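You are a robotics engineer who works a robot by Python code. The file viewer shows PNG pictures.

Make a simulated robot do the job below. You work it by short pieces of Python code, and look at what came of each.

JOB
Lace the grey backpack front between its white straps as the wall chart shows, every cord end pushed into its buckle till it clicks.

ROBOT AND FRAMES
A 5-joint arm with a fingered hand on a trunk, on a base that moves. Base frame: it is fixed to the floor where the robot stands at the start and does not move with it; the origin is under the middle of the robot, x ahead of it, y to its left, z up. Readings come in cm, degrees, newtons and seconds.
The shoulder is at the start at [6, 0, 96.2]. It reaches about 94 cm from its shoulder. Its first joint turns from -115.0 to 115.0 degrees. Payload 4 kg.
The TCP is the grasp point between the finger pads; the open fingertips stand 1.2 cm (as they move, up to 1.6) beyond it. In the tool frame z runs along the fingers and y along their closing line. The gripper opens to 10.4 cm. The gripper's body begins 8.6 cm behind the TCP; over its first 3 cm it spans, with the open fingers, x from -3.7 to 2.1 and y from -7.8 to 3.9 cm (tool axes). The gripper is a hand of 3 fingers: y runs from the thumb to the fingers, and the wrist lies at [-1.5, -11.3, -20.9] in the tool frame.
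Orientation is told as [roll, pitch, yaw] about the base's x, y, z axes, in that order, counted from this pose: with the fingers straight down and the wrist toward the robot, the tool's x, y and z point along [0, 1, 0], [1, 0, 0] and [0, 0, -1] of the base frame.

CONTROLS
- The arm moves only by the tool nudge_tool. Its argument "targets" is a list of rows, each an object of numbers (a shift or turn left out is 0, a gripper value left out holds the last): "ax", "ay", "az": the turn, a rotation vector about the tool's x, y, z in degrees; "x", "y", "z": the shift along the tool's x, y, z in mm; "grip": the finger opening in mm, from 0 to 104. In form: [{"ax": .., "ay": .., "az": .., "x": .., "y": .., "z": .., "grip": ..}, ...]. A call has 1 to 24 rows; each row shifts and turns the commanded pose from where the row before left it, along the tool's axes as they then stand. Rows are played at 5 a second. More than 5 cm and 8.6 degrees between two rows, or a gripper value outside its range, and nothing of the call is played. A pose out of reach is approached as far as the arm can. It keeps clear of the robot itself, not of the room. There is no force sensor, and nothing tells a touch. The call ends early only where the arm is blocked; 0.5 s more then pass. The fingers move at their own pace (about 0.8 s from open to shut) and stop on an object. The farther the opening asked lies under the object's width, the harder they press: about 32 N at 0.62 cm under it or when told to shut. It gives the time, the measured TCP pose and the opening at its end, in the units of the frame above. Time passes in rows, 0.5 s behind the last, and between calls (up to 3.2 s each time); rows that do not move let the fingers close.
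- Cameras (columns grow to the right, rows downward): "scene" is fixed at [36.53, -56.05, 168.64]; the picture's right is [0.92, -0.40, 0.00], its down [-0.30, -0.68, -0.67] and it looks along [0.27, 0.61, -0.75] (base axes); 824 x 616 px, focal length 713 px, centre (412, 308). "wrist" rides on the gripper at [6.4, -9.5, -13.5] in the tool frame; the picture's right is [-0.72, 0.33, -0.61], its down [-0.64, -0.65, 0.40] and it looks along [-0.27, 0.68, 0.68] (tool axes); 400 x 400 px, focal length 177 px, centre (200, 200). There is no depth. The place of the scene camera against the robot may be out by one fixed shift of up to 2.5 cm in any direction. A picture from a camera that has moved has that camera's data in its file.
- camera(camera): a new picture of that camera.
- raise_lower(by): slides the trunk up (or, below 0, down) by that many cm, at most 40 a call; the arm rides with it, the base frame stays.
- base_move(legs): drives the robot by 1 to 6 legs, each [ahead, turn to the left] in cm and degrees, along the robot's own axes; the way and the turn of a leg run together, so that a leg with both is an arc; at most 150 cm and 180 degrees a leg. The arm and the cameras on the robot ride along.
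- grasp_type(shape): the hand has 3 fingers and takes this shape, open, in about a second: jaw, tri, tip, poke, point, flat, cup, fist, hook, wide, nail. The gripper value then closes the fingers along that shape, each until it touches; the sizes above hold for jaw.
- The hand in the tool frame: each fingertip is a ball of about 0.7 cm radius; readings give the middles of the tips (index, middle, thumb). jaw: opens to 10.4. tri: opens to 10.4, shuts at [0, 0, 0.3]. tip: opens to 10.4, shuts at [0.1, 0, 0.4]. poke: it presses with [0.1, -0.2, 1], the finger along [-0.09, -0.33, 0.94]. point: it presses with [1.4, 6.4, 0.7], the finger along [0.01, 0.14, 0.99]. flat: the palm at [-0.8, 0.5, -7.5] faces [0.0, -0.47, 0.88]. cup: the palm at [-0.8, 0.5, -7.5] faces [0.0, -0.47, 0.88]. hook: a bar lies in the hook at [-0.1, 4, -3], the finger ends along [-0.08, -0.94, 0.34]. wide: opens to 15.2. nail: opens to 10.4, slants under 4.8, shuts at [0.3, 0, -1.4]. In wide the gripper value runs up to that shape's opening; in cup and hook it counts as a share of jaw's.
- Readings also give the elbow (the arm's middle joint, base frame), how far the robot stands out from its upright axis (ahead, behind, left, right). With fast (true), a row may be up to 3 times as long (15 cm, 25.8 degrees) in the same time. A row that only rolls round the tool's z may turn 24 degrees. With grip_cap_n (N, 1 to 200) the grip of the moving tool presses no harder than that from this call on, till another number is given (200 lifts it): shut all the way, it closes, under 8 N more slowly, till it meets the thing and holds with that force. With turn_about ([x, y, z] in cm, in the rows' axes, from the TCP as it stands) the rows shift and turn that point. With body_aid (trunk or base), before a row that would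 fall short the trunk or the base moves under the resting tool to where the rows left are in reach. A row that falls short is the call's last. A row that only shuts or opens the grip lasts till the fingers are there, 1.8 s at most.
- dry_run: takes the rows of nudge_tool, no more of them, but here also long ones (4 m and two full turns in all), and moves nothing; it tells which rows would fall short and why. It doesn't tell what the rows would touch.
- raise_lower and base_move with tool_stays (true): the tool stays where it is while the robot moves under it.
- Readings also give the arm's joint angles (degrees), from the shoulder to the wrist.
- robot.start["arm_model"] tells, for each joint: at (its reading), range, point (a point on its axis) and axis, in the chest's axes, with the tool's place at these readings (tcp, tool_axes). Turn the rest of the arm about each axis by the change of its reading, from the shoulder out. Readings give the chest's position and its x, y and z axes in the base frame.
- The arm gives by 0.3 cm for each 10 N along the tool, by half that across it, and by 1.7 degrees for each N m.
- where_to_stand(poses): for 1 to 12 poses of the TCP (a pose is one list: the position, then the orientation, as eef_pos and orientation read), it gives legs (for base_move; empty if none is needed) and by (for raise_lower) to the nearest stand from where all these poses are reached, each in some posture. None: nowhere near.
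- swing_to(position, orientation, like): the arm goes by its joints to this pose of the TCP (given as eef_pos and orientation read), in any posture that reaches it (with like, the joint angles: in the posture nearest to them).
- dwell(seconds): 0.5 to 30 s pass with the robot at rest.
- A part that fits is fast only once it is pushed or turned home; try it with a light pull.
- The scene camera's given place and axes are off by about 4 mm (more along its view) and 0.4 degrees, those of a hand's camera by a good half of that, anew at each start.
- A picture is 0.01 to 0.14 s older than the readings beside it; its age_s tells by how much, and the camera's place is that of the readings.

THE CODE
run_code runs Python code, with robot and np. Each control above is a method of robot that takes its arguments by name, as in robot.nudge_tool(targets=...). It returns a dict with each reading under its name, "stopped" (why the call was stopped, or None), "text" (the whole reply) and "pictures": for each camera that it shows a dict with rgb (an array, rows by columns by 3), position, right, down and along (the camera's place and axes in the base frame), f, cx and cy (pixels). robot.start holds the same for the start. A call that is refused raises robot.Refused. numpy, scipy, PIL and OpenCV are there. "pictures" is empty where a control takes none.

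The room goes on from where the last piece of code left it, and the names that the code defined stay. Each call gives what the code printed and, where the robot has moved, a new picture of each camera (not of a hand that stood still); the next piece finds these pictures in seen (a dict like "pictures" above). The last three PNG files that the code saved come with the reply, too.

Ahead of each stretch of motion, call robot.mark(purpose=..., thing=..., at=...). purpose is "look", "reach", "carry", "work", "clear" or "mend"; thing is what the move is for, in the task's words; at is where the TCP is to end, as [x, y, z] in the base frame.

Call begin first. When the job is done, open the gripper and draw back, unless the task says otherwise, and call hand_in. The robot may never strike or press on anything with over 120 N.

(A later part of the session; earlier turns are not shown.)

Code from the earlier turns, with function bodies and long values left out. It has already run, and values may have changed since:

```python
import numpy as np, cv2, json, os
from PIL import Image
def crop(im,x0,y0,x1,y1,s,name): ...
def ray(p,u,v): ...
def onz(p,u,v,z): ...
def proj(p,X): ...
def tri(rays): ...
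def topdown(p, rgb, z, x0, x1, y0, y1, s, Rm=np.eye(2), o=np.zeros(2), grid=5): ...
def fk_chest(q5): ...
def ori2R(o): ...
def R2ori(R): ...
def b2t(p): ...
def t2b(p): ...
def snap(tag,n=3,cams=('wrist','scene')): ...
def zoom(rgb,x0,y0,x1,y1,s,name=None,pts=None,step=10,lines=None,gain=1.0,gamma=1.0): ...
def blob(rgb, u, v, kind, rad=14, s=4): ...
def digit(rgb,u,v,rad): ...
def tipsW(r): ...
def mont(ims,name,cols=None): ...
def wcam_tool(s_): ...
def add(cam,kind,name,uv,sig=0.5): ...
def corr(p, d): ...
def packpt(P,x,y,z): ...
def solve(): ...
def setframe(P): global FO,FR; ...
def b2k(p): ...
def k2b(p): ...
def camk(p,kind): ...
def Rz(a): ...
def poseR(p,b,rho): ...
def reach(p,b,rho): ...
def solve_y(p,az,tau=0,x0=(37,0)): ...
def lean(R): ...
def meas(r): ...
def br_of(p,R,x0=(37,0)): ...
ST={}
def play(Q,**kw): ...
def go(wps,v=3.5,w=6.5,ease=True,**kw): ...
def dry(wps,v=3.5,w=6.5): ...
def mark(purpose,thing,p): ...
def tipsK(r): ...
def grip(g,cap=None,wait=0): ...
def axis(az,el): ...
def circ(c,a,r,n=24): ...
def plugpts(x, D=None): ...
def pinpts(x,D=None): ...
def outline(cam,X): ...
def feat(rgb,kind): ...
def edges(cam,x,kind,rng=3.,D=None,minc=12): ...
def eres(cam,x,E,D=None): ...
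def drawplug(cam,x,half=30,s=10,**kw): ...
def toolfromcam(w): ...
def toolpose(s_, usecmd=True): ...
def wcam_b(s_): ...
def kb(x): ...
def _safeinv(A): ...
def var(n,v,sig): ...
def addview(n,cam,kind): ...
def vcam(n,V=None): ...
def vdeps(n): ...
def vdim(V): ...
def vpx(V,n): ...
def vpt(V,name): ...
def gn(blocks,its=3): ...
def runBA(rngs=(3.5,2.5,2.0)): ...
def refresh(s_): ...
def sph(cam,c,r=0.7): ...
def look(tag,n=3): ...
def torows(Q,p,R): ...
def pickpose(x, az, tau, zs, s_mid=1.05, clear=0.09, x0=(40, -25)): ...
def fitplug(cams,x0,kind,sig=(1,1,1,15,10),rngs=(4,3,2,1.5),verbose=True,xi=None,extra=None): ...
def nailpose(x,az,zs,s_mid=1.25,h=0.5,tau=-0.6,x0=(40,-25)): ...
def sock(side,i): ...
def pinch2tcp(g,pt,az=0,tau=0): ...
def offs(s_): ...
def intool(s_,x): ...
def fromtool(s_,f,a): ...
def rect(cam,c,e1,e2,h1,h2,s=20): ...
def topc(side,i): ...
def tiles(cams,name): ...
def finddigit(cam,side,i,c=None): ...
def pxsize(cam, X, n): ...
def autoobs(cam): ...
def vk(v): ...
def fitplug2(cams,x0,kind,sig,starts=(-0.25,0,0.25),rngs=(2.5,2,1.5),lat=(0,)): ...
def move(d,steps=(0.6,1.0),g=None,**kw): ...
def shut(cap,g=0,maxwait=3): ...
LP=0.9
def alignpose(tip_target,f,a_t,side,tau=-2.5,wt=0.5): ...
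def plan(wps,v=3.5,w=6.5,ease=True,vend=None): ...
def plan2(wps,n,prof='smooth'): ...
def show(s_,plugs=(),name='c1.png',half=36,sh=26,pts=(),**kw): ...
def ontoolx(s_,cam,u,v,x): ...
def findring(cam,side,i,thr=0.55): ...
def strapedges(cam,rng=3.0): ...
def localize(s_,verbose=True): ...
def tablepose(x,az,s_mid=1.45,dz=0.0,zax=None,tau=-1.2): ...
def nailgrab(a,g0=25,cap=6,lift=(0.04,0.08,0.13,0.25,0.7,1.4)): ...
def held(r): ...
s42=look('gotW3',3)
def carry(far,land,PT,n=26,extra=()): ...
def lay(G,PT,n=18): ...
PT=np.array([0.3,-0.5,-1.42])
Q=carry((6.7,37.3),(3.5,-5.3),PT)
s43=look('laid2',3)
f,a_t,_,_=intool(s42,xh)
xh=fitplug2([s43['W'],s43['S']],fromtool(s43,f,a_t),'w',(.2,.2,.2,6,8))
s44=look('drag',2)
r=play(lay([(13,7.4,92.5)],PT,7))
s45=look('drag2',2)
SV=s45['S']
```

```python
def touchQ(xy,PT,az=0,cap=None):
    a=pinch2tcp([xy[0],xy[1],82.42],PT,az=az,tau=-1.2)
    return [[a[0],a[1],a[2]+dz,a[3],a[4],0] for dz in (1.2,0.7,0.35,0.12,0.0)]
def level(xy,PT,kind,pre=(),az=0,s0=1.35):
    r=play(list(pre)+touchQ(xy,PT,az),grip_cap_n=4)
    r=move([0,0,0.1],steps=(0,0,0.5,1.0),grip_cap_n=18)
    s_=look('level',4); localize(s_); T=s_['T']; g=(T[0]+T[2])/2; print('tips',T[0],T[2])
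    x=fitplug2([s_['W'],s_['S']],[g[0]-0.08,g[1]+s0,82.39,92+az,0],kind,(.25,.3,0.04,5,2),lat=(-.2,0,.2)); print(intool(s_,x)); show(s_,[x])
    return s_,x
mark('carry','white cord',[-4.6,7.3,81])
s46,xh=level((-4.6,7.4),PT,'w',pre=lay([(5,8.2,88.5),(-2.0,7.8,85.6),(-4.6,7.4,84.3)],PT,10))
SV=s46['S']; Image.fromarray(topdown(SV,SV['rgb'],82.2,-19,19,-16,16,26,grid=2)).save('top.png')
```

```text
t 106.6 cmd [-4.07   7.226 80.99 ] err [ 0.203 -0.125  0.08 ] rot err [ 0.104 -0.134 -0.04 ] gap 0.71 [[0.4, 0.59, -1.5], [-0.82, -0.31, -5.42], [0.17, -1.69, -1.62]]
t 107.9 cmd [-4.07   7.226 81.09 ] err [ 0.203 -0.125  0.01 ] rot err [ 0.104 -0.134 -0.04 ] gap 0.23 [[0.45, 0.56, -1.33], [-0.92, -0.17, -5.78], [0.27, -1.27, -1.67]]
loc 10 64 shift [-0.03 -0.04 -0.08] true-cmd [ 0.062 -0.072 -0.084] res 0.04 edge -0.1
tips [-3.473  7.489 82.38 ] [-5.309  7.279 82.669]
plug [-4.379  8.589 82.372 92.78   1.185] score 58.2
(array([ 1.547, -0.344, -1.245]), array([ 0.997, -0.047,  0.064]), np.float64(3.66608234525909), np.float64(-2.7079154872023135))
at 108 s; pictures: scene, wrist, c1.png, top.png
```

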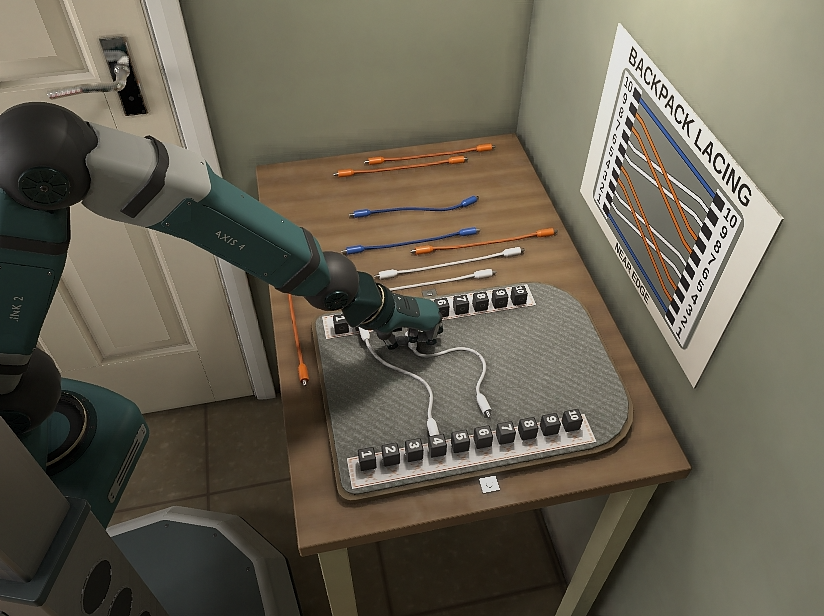

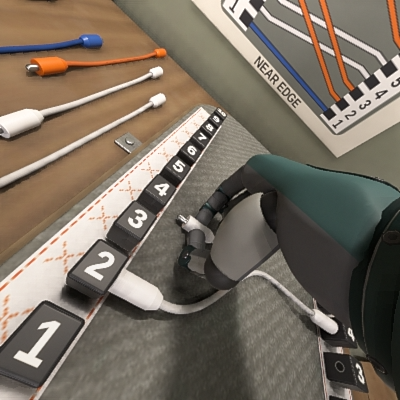

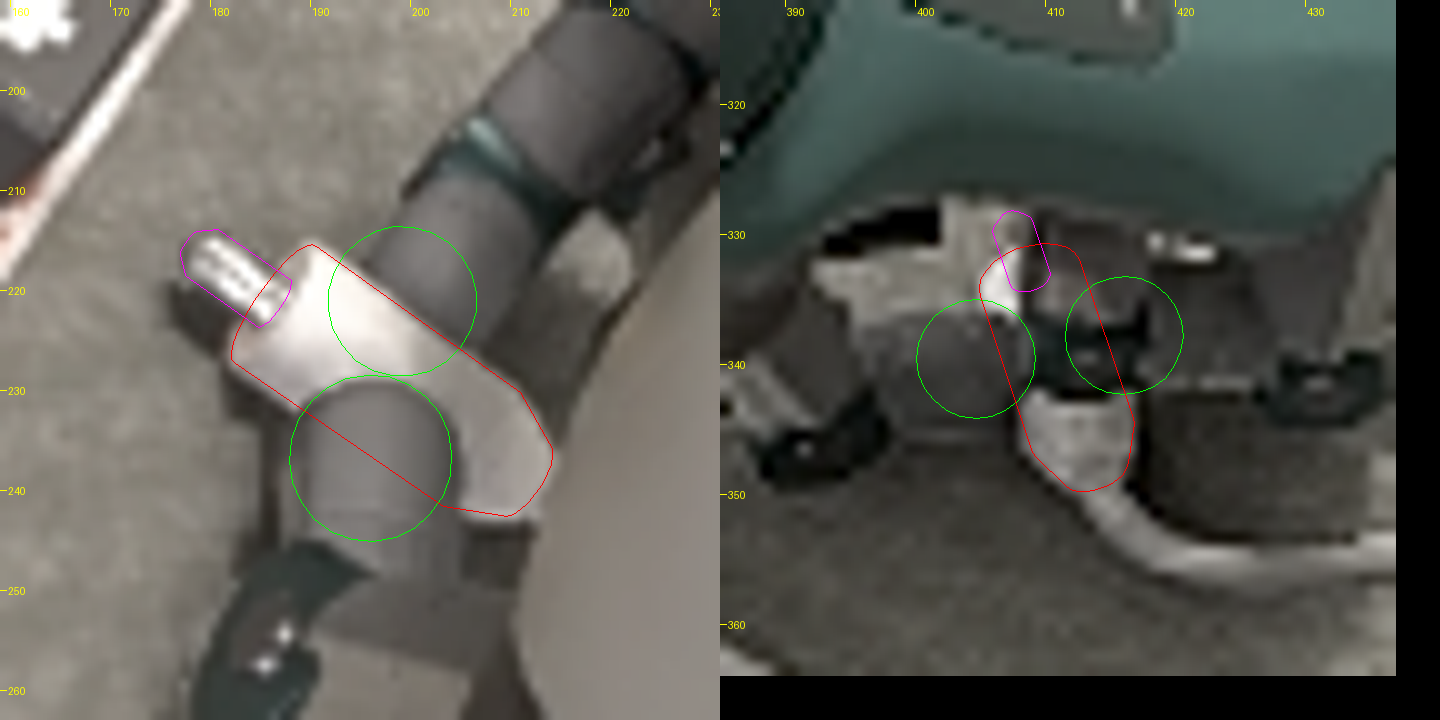

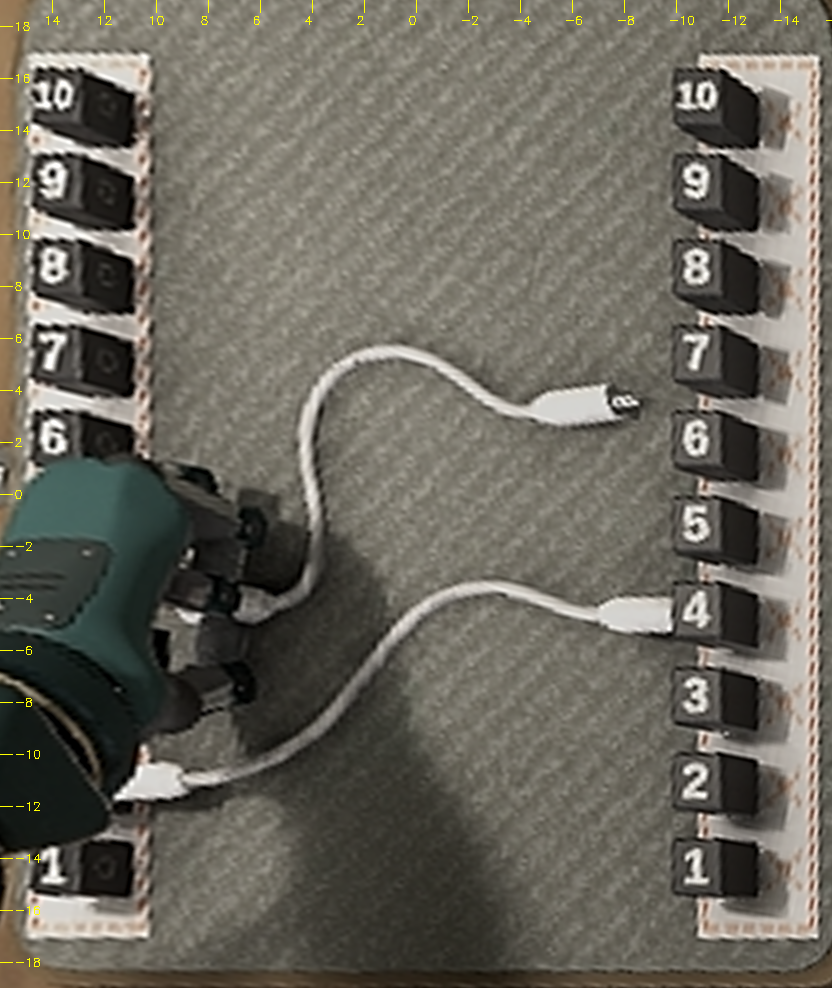

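```python
def toward(s_,x,side,i,tau,gap=0.3,back=0.35,up=0.3,n=7):
    f,a_t,_,_=intool(s_,x); Sx=sock(side,i); sg=1 if side=='L' else -1
    a=np.array(alignpose(Sx-[0,sg*gap,0],f,a_t,side,tau=tau,wt=1.0)); q0=np.r_[ST['p'],ST['b'],ST['rho']]
    dx=abs(a[0]-q0[0]); ymid=min(sg*q0[1],sg*a[1]-back)*sg
    w1=np.r_[q0[0]+(a[0]-q0[0])*0.12,ymid if sg*q0[1]>sg*a[1]-back else q0[1],q0[2]+(a[2]-q0[2])*0.7,q0[3:]+(a[3:]-q0[3:])*0.45,0]
    w2=np.r_[q0[0]+(a[0]-q0[0])*0.5,ymid*0.6+0.4*(a[1]-sg*back),a[2]+up,a[3:],0]
    w3=np.r_[a[0],a[1]-sg*back,a[2]+up*0.4,a[3:],0]
    r=play(plan2([w1,w2,w3,np.r_[a,0]],n,'cos'))
    return check(side,i,f,a_t,'pre')
KIND='w'
def check(side,i,f,a_t,tag='pre',name='c1.png'):
    Sx=sock(side,i); s_=look(tag+side+str(i),4); localize(s_)
    xp=fromtool(s_,f,a_t)
    x=fitplug2([s_['W'],s_['S']],xp,KIND,(.12,.15,.12,3,3),lat=(-.12,0,.12)); print(intool(s_,x))
    e1=x[:3]+LP*axis(*x[3:])-Sx; e2=xp[:3]+LP*axis(*xp[3:])-Sx
    print('tip-socket fit',e1,'rigid',e2); show(s_,[x],pts=[Sx],name=name); s_['e']=(e1,e2); s_['x']=x
    return s_
mark('carry','white cord end, left buckle 3',[-8,8.5,82])
s47=toward(s46,xh,'L',3,14)
zoom(s47['W']['rgb'],110,160,270,320,6,'wr.png',gamma=0.7)
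```

```text
align: az 90.7 el 1.8 lean 4.7 tau 14.3
t 109.8 cmd [-8.08   8.432 81.914] err [ 0.171 -0.059 -0.044] rot err [0.029 0.106 0.023] gap 0.24 [[0.65, 0.54, -1.36], [-0.85, -0.17, -5.96], [0.26, -1.24, -1.55]]
loc 14 49 shift [ 0.    -0.024 -0.051] true-cmd [ 0.079 -0.058 -0.085] res 0.04 edge -0.05
plug [-8.02   9.898 83.238 91.989  1.905] score 56.7
(array([ 1.628, -0.407, -1.223]), array([ 0.995, -0.071,  0.065]), np.float64(3.7007359843976104), np.float64(-4.078617707267817))
tip-socket fit [-0.045 -0.221 -0.026] rigid [ 0.039 -0.305 -0.031]
at 110 s; pictures: scene, wrist, c1.png, wr.png
```

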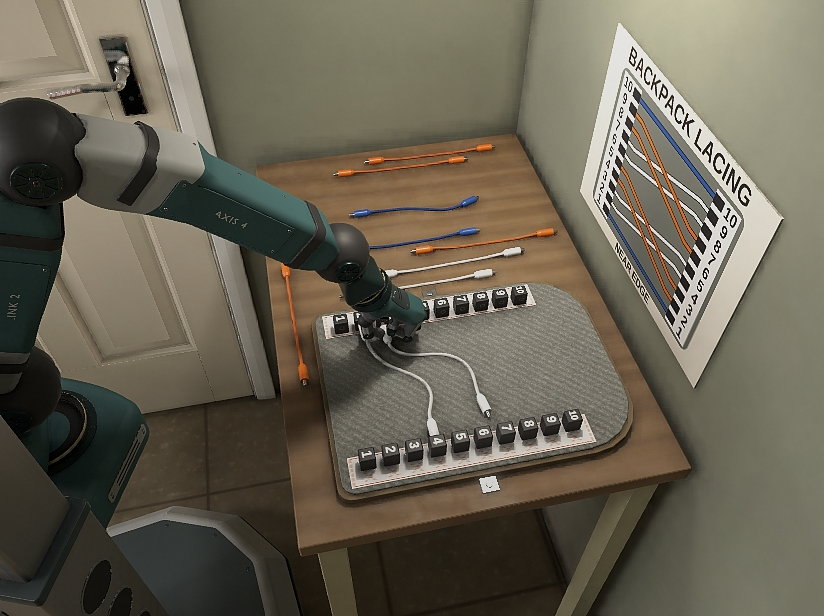

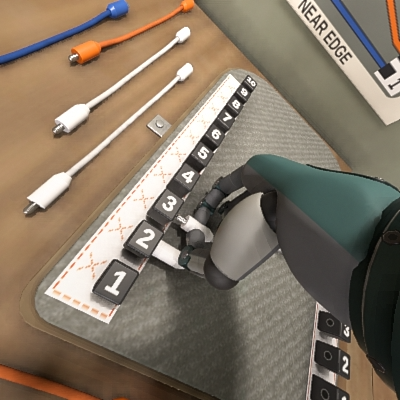

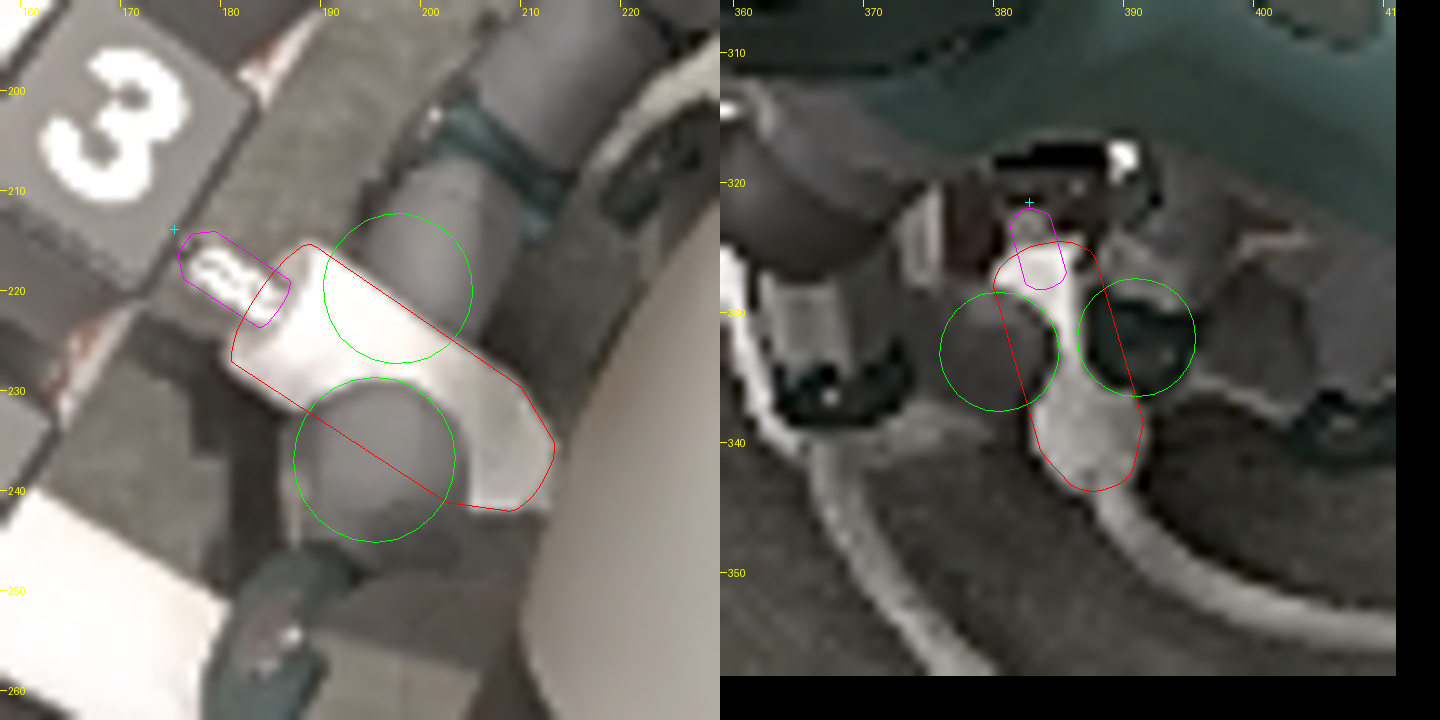

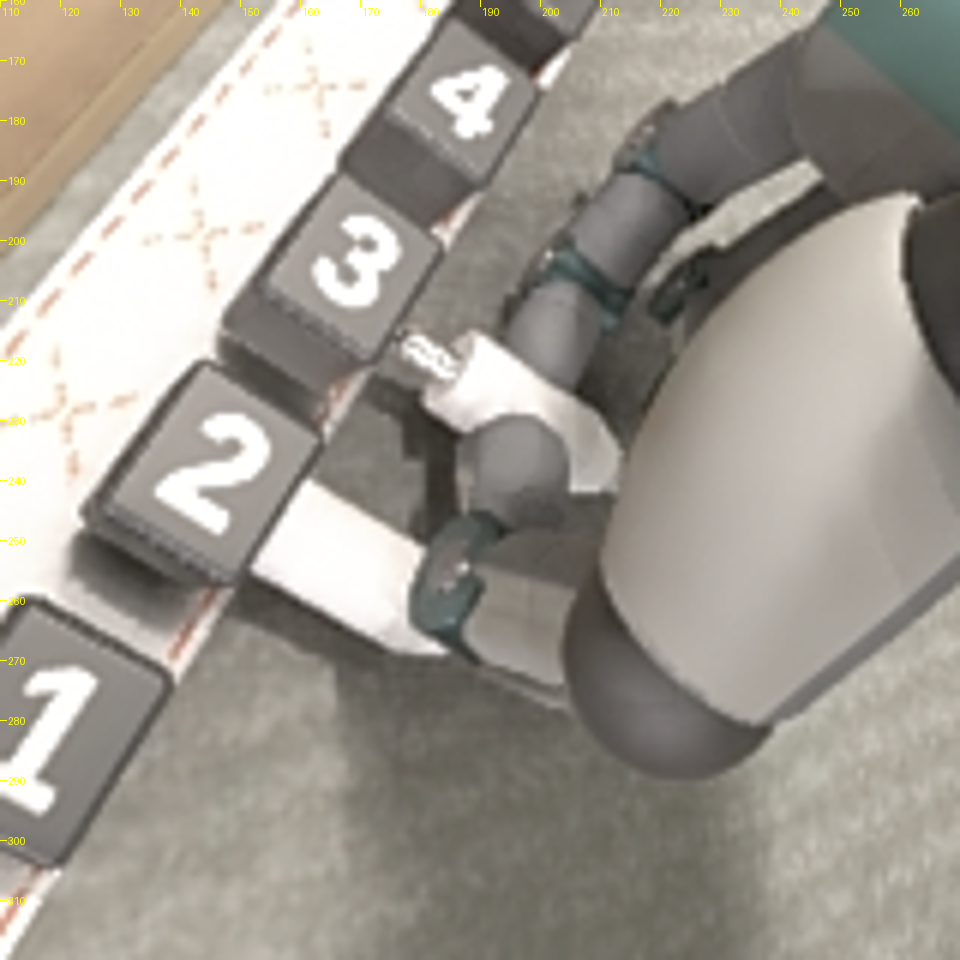

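```python
def push(s_,side,i,over=0.6,wfit=0.6,cap=24):
    sg=1 if side=='L' else -1; e=s_['e'][0]*wfit+s_['e'][1]*(1-wfit); Sx=sock(side,i)
    D=-sg*s_['e'][0][1]+LP+over; p=ST['p'].copy(); b,rho=ST['b'],ST['rho']; R=ST['R']; az=np.degrees(np.arctan2(R[1,1],R[0,1])); tau=-np.degrees(np.arcsin(R[2,1]))
    mark('work',THING+' end, %s buckle %d'%('left' if sg>0 else 'right',i),p+[0,sg*D,0])
    Q=[]
    for k,c in ((0.08,0.8),(0.22,1),(0.42,1),(0.62,1),(0.8,1),(0.93,1),(1,1)):
        q=p+np.array([-e[0]*c,sg*D*k,-e[2]*c]); Q.append([*q,*solve_y(q,az,tau,(b,rho)),0])
    free=(s_['p']-s_['cmd'][0])[1]
    r=play(Q,grip_cap_n=cap); s2_=look('home'+side+str(i),3); localize(s2_)
    f,a_t,_,_=intool(s_,s_['x']); x0=fromtool(s2_,f-0.35*a_t,a_t)
    x=fitplug2([s2_['W'],s2_['S']],x0,KIND,(.15,.3,.15,4,4),starts=(-.6,-.3,0,.2))
    s2_['x']=x; s2_['free']=free; s2_['proud']=-sg*(x[1]-Sx[1]); s2_['force']=-sg*((s2_['p']-s2_['cmd'][0])[1]-free)/0.015
    print('PUSH proud',round(s2_['proud'],2),'force',round(s2_['force'],1),'face-socket',x[:3]-Sx); show(s2_,[x],pts=[Sx],name='c2.png')
    return s2_
def pull(s_,side,i,back=0.85):
    sg=1 if side=='L' else -1; Sx=sock(side,i)
    r=move([0,-sg*back,0],steps=(0.45,0.82,1.0)); s2_=look('pull'+side+str(i),3); localize(s2_)
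    x=fitplug2([s2_['W'],s2_['S']],s_['x'],KIND,(.15,.3,.15,4,4),starts=(-.4,-.2,0))
    s2_['proud']=-sg*(x[1]-Sx[1]); s2_['force']=sg*((s2_['p']-s2_['cmd'][0])[1]-s_['free'])/0.015
    print('PULL proud',round(s2_['proud'],2),'force',round(s2_['force'],1)); show(s2_,[x],pts=[Sx],name='c1.png'); return s2_
THING='white cord'
s48=push(s47,'L',3)
if s48['proud']<0.2 and s48['force']>8: s49=pull(s48,'L',3)
```

```text
t 111.7 cmd [-8.069 10.153 81.942] err [ 0.084 -0.307 -0.042] rot err [0.018 0.093 0.12 ] gap 0.17 [[0.35, 0.62, -1.29], [-0.85, -0.17, -5.96], [0.11, -1.22, -1.63]]
loc 13 46 shift [-0.032 -0.053 -0.039] true-cmd [ 0.028 -0.28  -0.046] res 0.05 edge -0.03
plug [-8.031 10.961 83.406 91.426  3.1  ] score 52.1
PUSH proud 0.06 force 14.8 face-socket [-0.024 -0.058  0.112]
t 112.8 cmd [-8.069  9.303 81.942] err [0.108 0.161 0.148] rot err [-0.162  0.008 -0.092] gap 0.19 [[0.35, 0.62, -1.29], [-0.85, -0.17, -5.96], [0.42, -1.32, -1.47]]
loc 13 43 shift [-0.026  0.134 -0.045] true-cmd [ 0.01   0.216 -0.052] res 0.05 edge -0.05
plug [-8.068 10.898 83.477 89.525  3.824] score 57.4
PULL proud 0.12 force 18.3
at 113 s; pictures: scene, wrist, c2.png, c1.png
```

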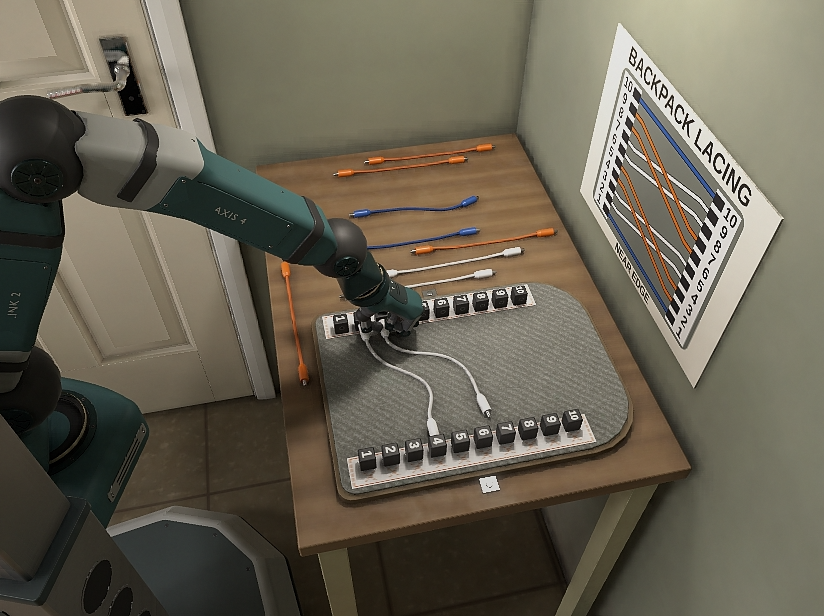

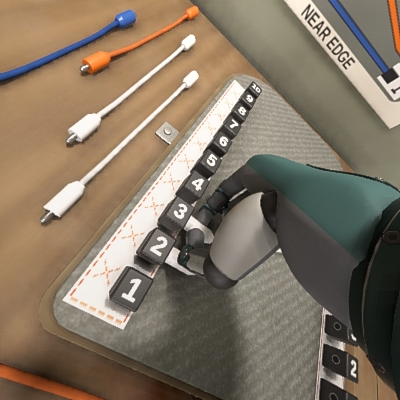

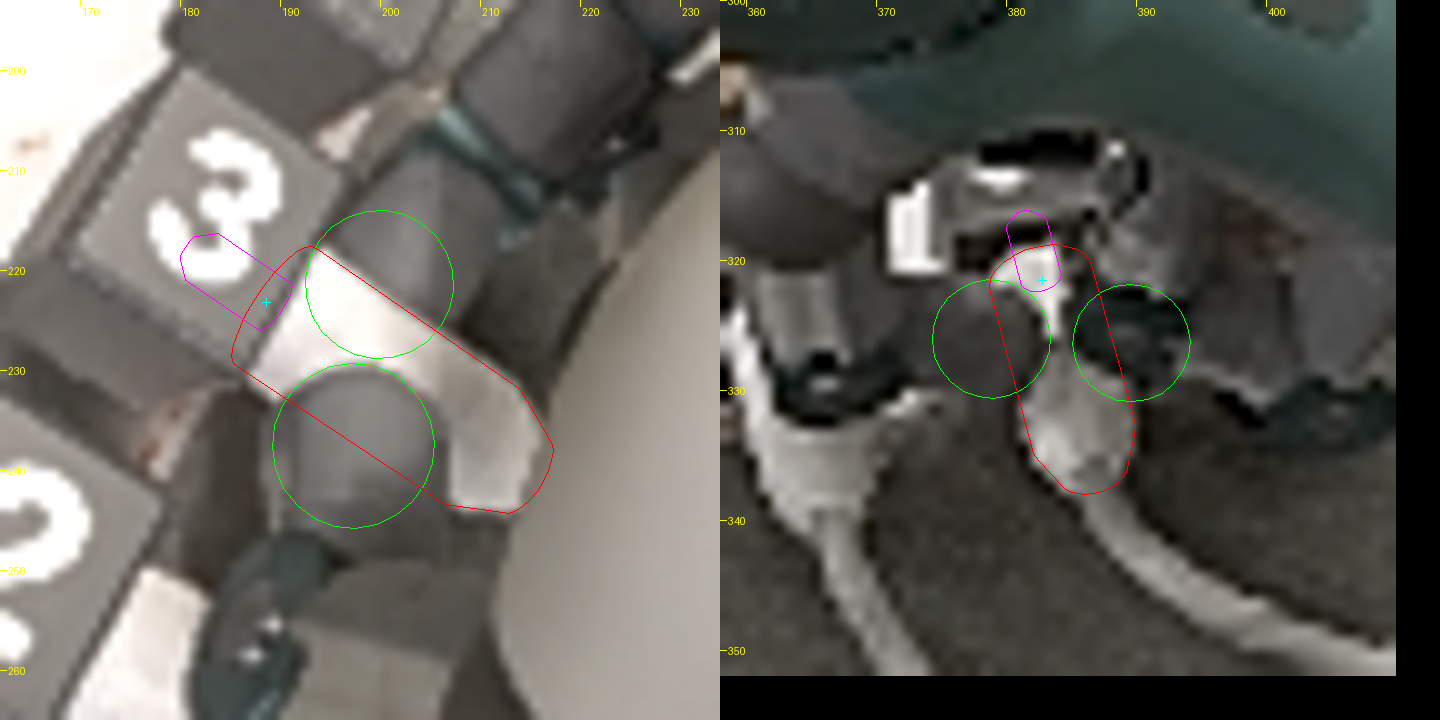

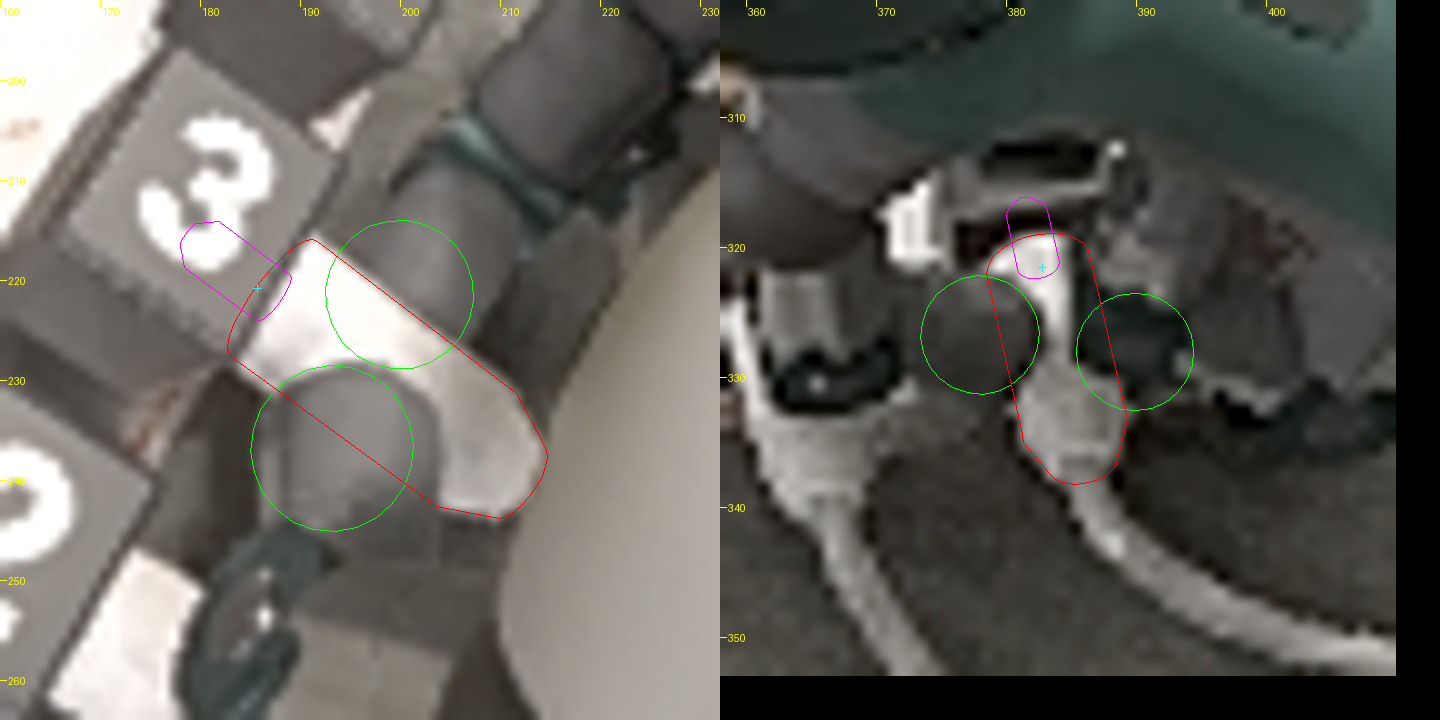

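```python
def releaseQ(side,fwd=0.35,g=23):
    sg=1 if side=='L' else -1; p=ST['p'].copy(); b,rho=ST['b'],ST['rho']
    q=p+[0,sg*fwd,0]
    mark('clear',THING+' end',q+[0,-sg*0.5,2.5])
    play([[*q,b,rho,0]]+[[*q,b,rho,g]]*2)
    return [[q[0],q[1]-sg*0.35,q[2]+2.0,b,rho,g]]
def findP2(s_,guess,kind):
    return fitplug2([s_['S']],[guess[0],guess[1],82.385,guess[2],0],kind,(.6,.6,0.02,12,0.5),lat=(-.4,-.2,0,.2,.4),starts=(-.5,-.25,0,.25,.5),rngs=(3,2,1.5))
def overP2(x,w0,az=None,s_mid=2.1,g=23,zc=None,h=2.0):
    az=0 if az is None else az
    a=tablepose(x,az,s_mid,zax=82.385); p=np.array(w0[-1][:3]) if len(w0) else ST['p']
    mark('reach',THING+' end',a)
    zc=max(p[2]+0.8,84.8) if zc is None else zc
    wps=list(w0)+[[*(p[:2]*0.55+a[:2]*0.45),zc,a[3]*0.7+ST['b']*0.3,a[4]*0.6+ST['rho']*0.4,g],[a[0],a[1]+0.6,a[2]+h+1.0,a[3],a[4],g],[a[0],a[1],a[2]+h,a[3],a[4],g]]
    r=play(plan(wps,v=3.6)); s_=look('overP2',3); localize(s_)
    x=fitplug2([s_['W'],s_['S']],x,KIND,(.3,.3,0.03,6,0.5)); show(s_,[x],half=45); return s_,x
def topview(s_,name='top.png',z=82.2,box=(-20,22,-16,16)):
    SV=s_['S']; Image.fromarray(topdown(SV,SV['rgb'],z,*box,24,grid=2)).save(name)
xP=findP2(s49,(3.6,-7.5,-85),'w')
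w0=releaseQ('L')
s50,xP=overP2(xP,w0); topview(s50)
xs=fitplug2([s50['S']],[*sock('L',3),90,0],'w',(.1,.4,.02,3,1)); print('L3 face-socket',xs[:3]-sock('L',3))
```

```text
plug [  3.483  -7.804  82.385 -84.134   0.   ] score 35.7
t 114.4 cmd [-8.069  9.653 81.942] err [ 0.252 -0.039  0.008] rot err [-0.054 -0.115 -0.174] gap 3.29 [[0.3, 1.87, -1.41], [-0.9, -0.22, -4.77], [0.14, -2.59, -1.62]]
pose [ 3.307 -6.035 80.902] b,rho 38.5 -7.8 lean -4.8 reach 48.0 misalign 5.9
t 116.7 cmd [ 3.307 -6.035 82.902] err [ 0.104 -0.107  0.068] rot err [ 0.096  0.014 -0.057] gap 2.39 [[0.3, 1.87, -1.41], [-0.9, -0.22, -4.77], [0.2, -2.04, -1.47]]
loc 10 25 shift [ 0.047 -0.078 -0.127] true-cmd [ 0.07  -0.114 -0.1  ] res 0.05 edge 0.13
plug [  3.546  -7.768  82.375 -82.049   0.103] score 70.5
plug [-8.007 11.019 83.294 90.     0.   ] score 0.0
L3 face-socket [0. 0. 0.]
at 117 s; pictures: scene, wrist, c1.png, top.png
```

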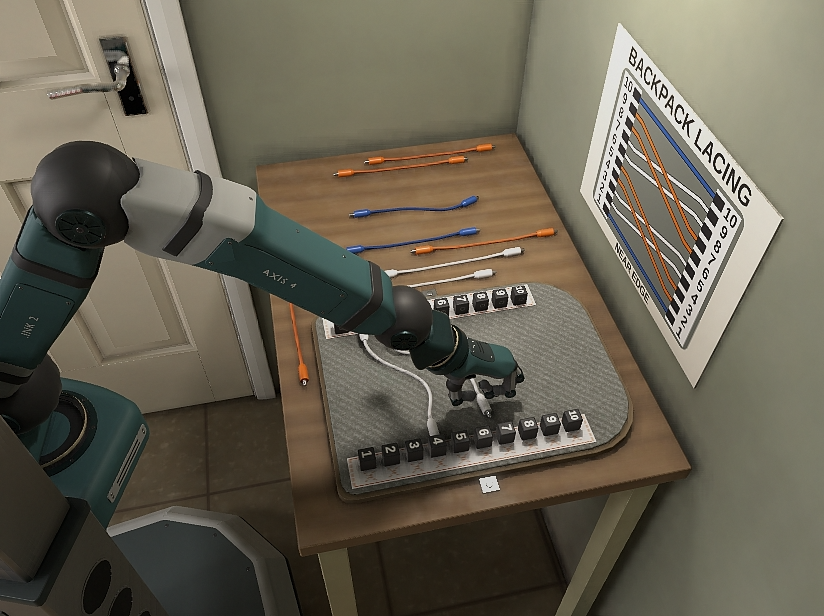

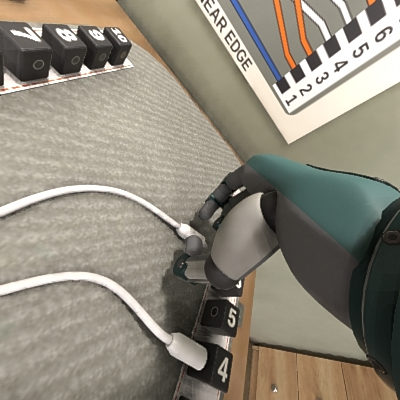

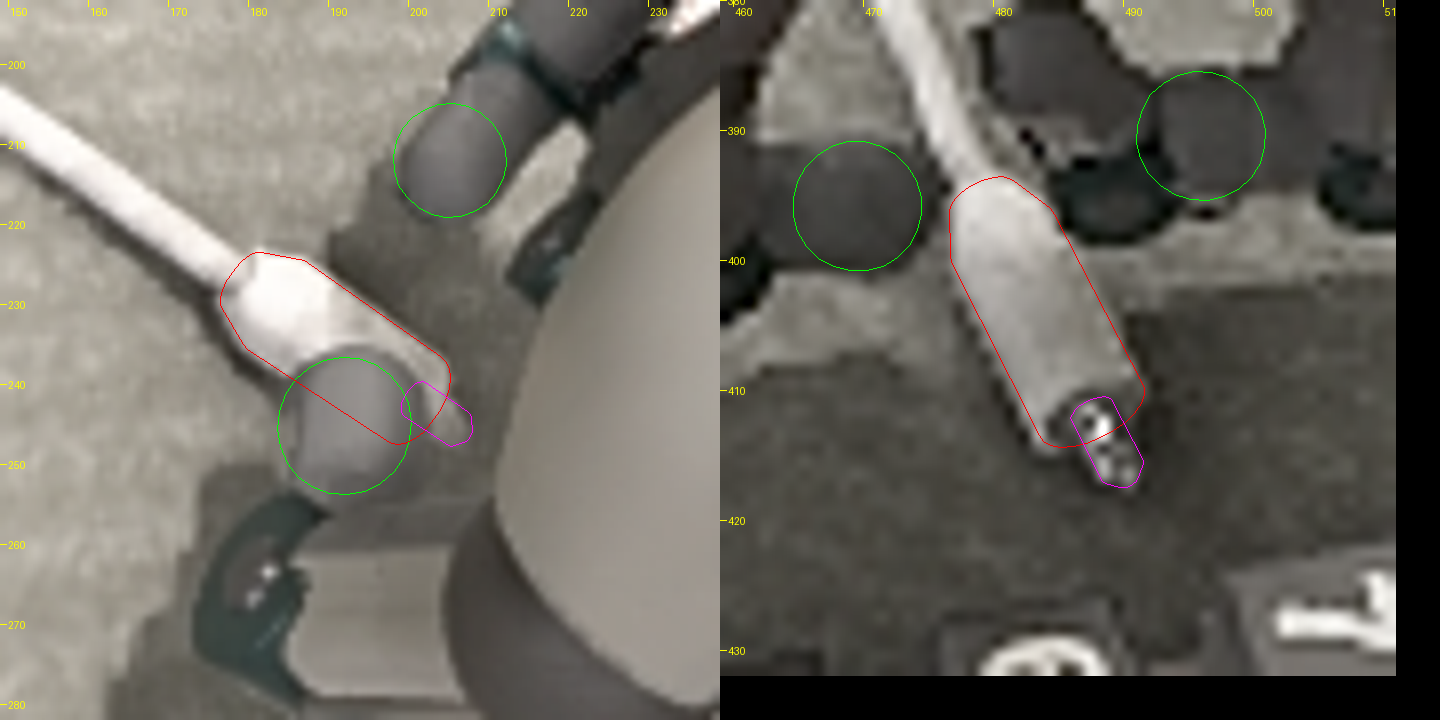

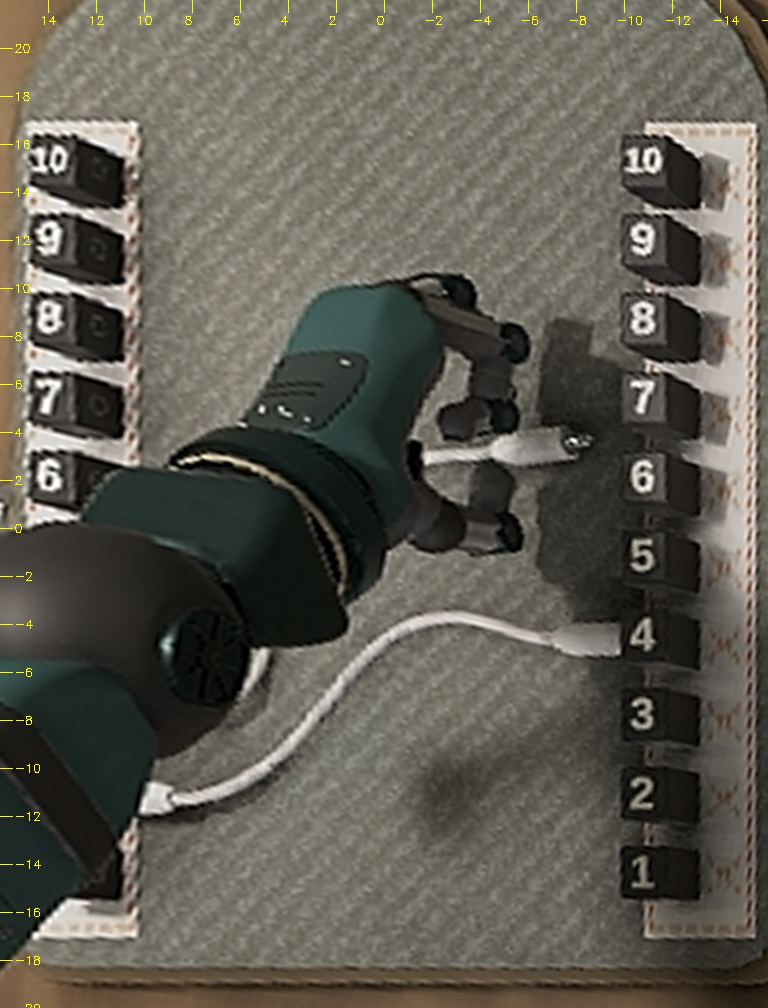

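```python
def grabP2(x,az,s_mid=2.1,g0=23):
    a=tablepose(x,az,s_mid,zax=82.385); a[0]+=0.12
    r=nailgrab(a,g0=g0,lift=())
    r=move([0,0.0,0.12],steps=(0,0,0.5,1.0),grip_cap_n=18); ok=held(r)
    s_=look('grabP2',4); localize(s_); T=s_['T']; g=(T[0]+T[2])/2; print('tips',T[0],T[2])
    x=fitplug2([s_['W'],s_['S']],[*(g+[0.1,0,0]+s_mid*axis(az-88,0))[:2],82.39,az-88,0],KIND,(.25,.25,0.04,5,1.5),lat=(-.2,0,.2)); print(intool(s_,x)); show(s_,[x],name='c2.png')
    return s_,x,ok
s51,xh,ok=grabP2(xP,2)
if ok:
    mark('carry','white cord end, right buckle 5',[-1.6,-8.3,82])
    s52=toward(s51,xh,'R',5,14,n=8)
```

```text
pose [ 3.309 -6.041 80.912] b,rho 38.6 -10.1 lean -6.3 reach 47.9 misalign 6.0
t 119.0 cmd [ 3.429 -6.041 80.912] err [ 0.092 -0.039  0.008] rot err [ 0.117 -0.021  0.151] gap 1.02 [[0.35, 0.91, -1.37], [-0.79, -0.31, -5.13], [0.28, -1.31, -1.56]]
t 119.9 cmd [ 3.429 -6.041 81.032] err [ 0.104 -0.047 -0.062] rot err [ 0.029 -0.024  0.262] gap 0.72 [[0.54, 0.94, -1.44], [-0.82, -0.22, -5.79], [0.19, -1.24, -1.61]]
tips apart 2.21
loc 9 20 shift [ 0.03  -0.088 -0.035] true-cmd [ 0.098 -0.153 -0.023] res 0.03 edge 0.05
tips [ 4.412 -5.471 82.403] [ 2.239 -5.866 82.558]
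plug [  3.675  -7.538  82.376 -81.4     0.71 ] score 54.8
(array([-1.49 ,  0.141, -1.208]), array([-0.988,  0.12 ,  0.1  ]), np.float64(5.71298231734837), np.float64(173.07373705560667))
align: az -88.1 el -4.6 lean -2.5 tau 13.2
t 121.9 cmd [-2.011 -8.297 82.217] err [ 0.17  -0.052 -0.097] rot err [-0.125 -0.143 -0.238] gap 0.64 [[0.26, 0.88, -1.38], [-0.8, -0.21, -5.87], [0.44, -1.18, -1.55]]
loc 5 32 shift [ 0.023 -0.074 -0.039] true-cmd [ 0.074 -0.147 -0.067] res 0.11 edge -0.02
plug [ -1.84   -9.823  83.356 -91.198  -8.124] score 51.3
(array([-1.426, -0.085, -1.15 ]), array([-0.981,  0.079,  0.175]), np.float64(10.10588243473159), np.float64(175.41704114182713))
tip-socket fit [-0.242  0.291 -0.065] rigid [0.038 0.208 0.002]
at 122 s; pictures: scene, wrist, c2.png, c1.png
```

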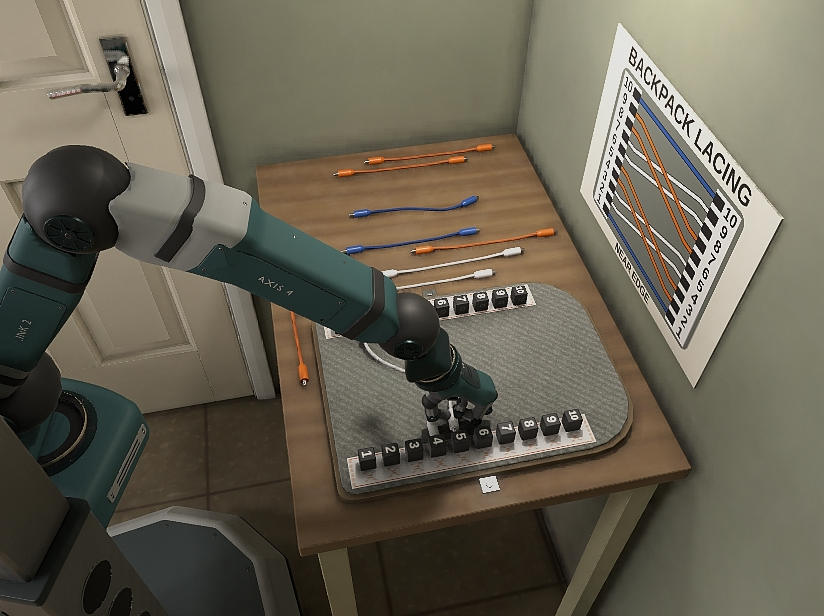

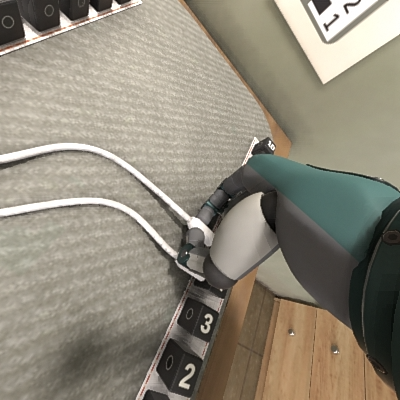

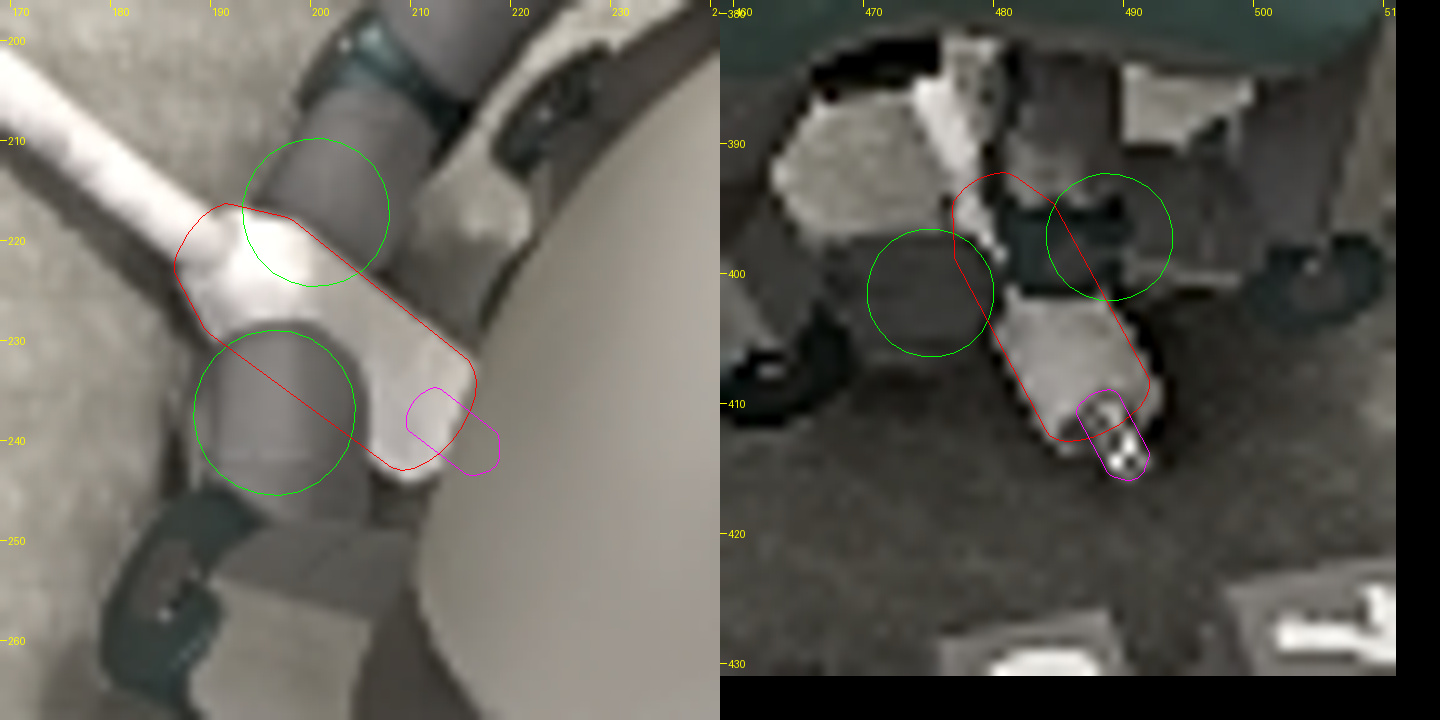

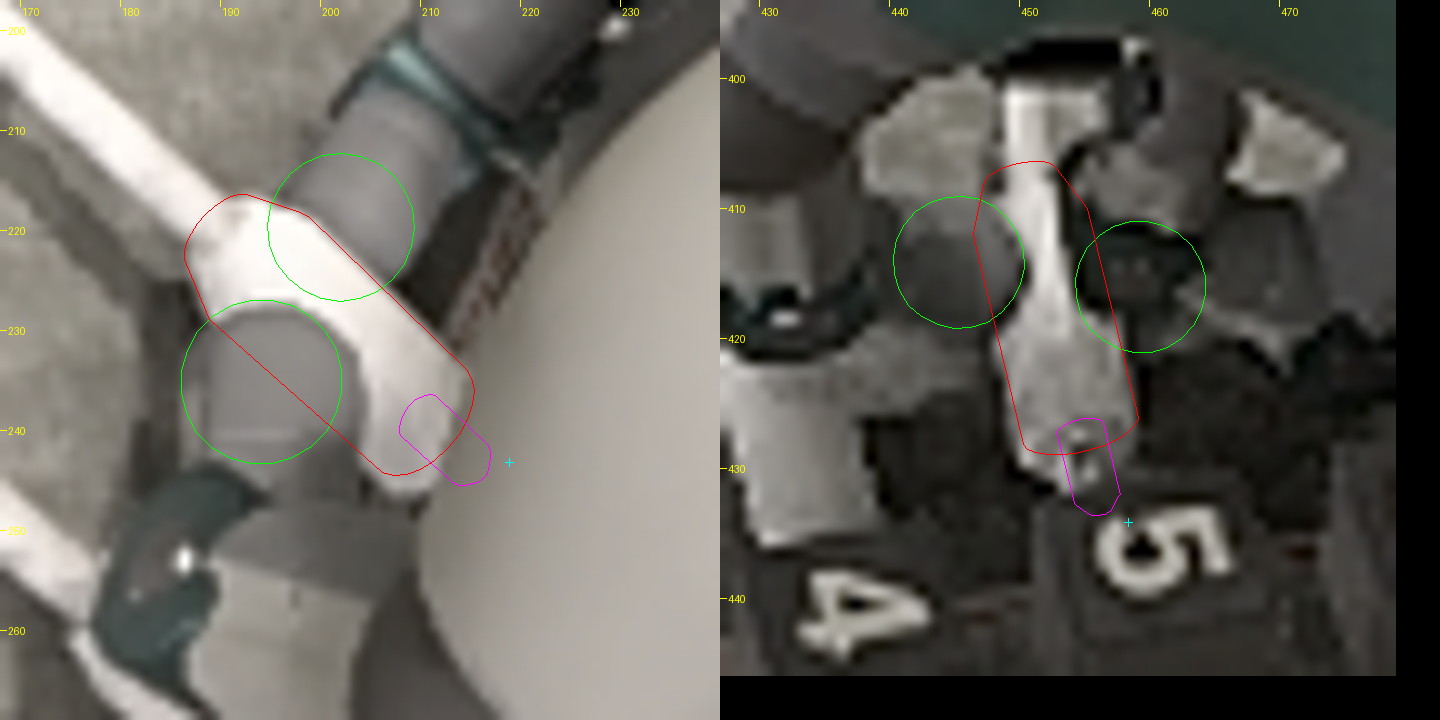

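```python
SR=sock('R',5)
for sig in ((.3,.3,.3,8,6),):
    x=fitplug2([s52['W'],s52['S']],s52['x']+[-.03,-.15,0,-2,3],KIND,sig,lat=(-.12,0,.12),starts=(-.1,0,.15,.3)); print(intool(s52,x),x[:3]+LP*axis(*x[3:])-SR)
show(s52,[x],pts=[SR],half=24,sh=18)
mont([zoom(s51['W']['rgb'],180,208,228,256,15,step=5),zoom(s52['W']['rgb'],180,208,228,256,15,step=5)],'c2.png')
```

```text
plug [ -1.928 -10.058  83.399 -97.588   1.275] score 59.7
(array([-1.668, -0.164, -1.164]), array([-0.997, -0.066,  0.042]), np.float64(2.394303227417208), np.float64(-176.19227734654854)) [-0.43   0.055  0.125]
at 122 s; pictures: c1.png, c2.png
```

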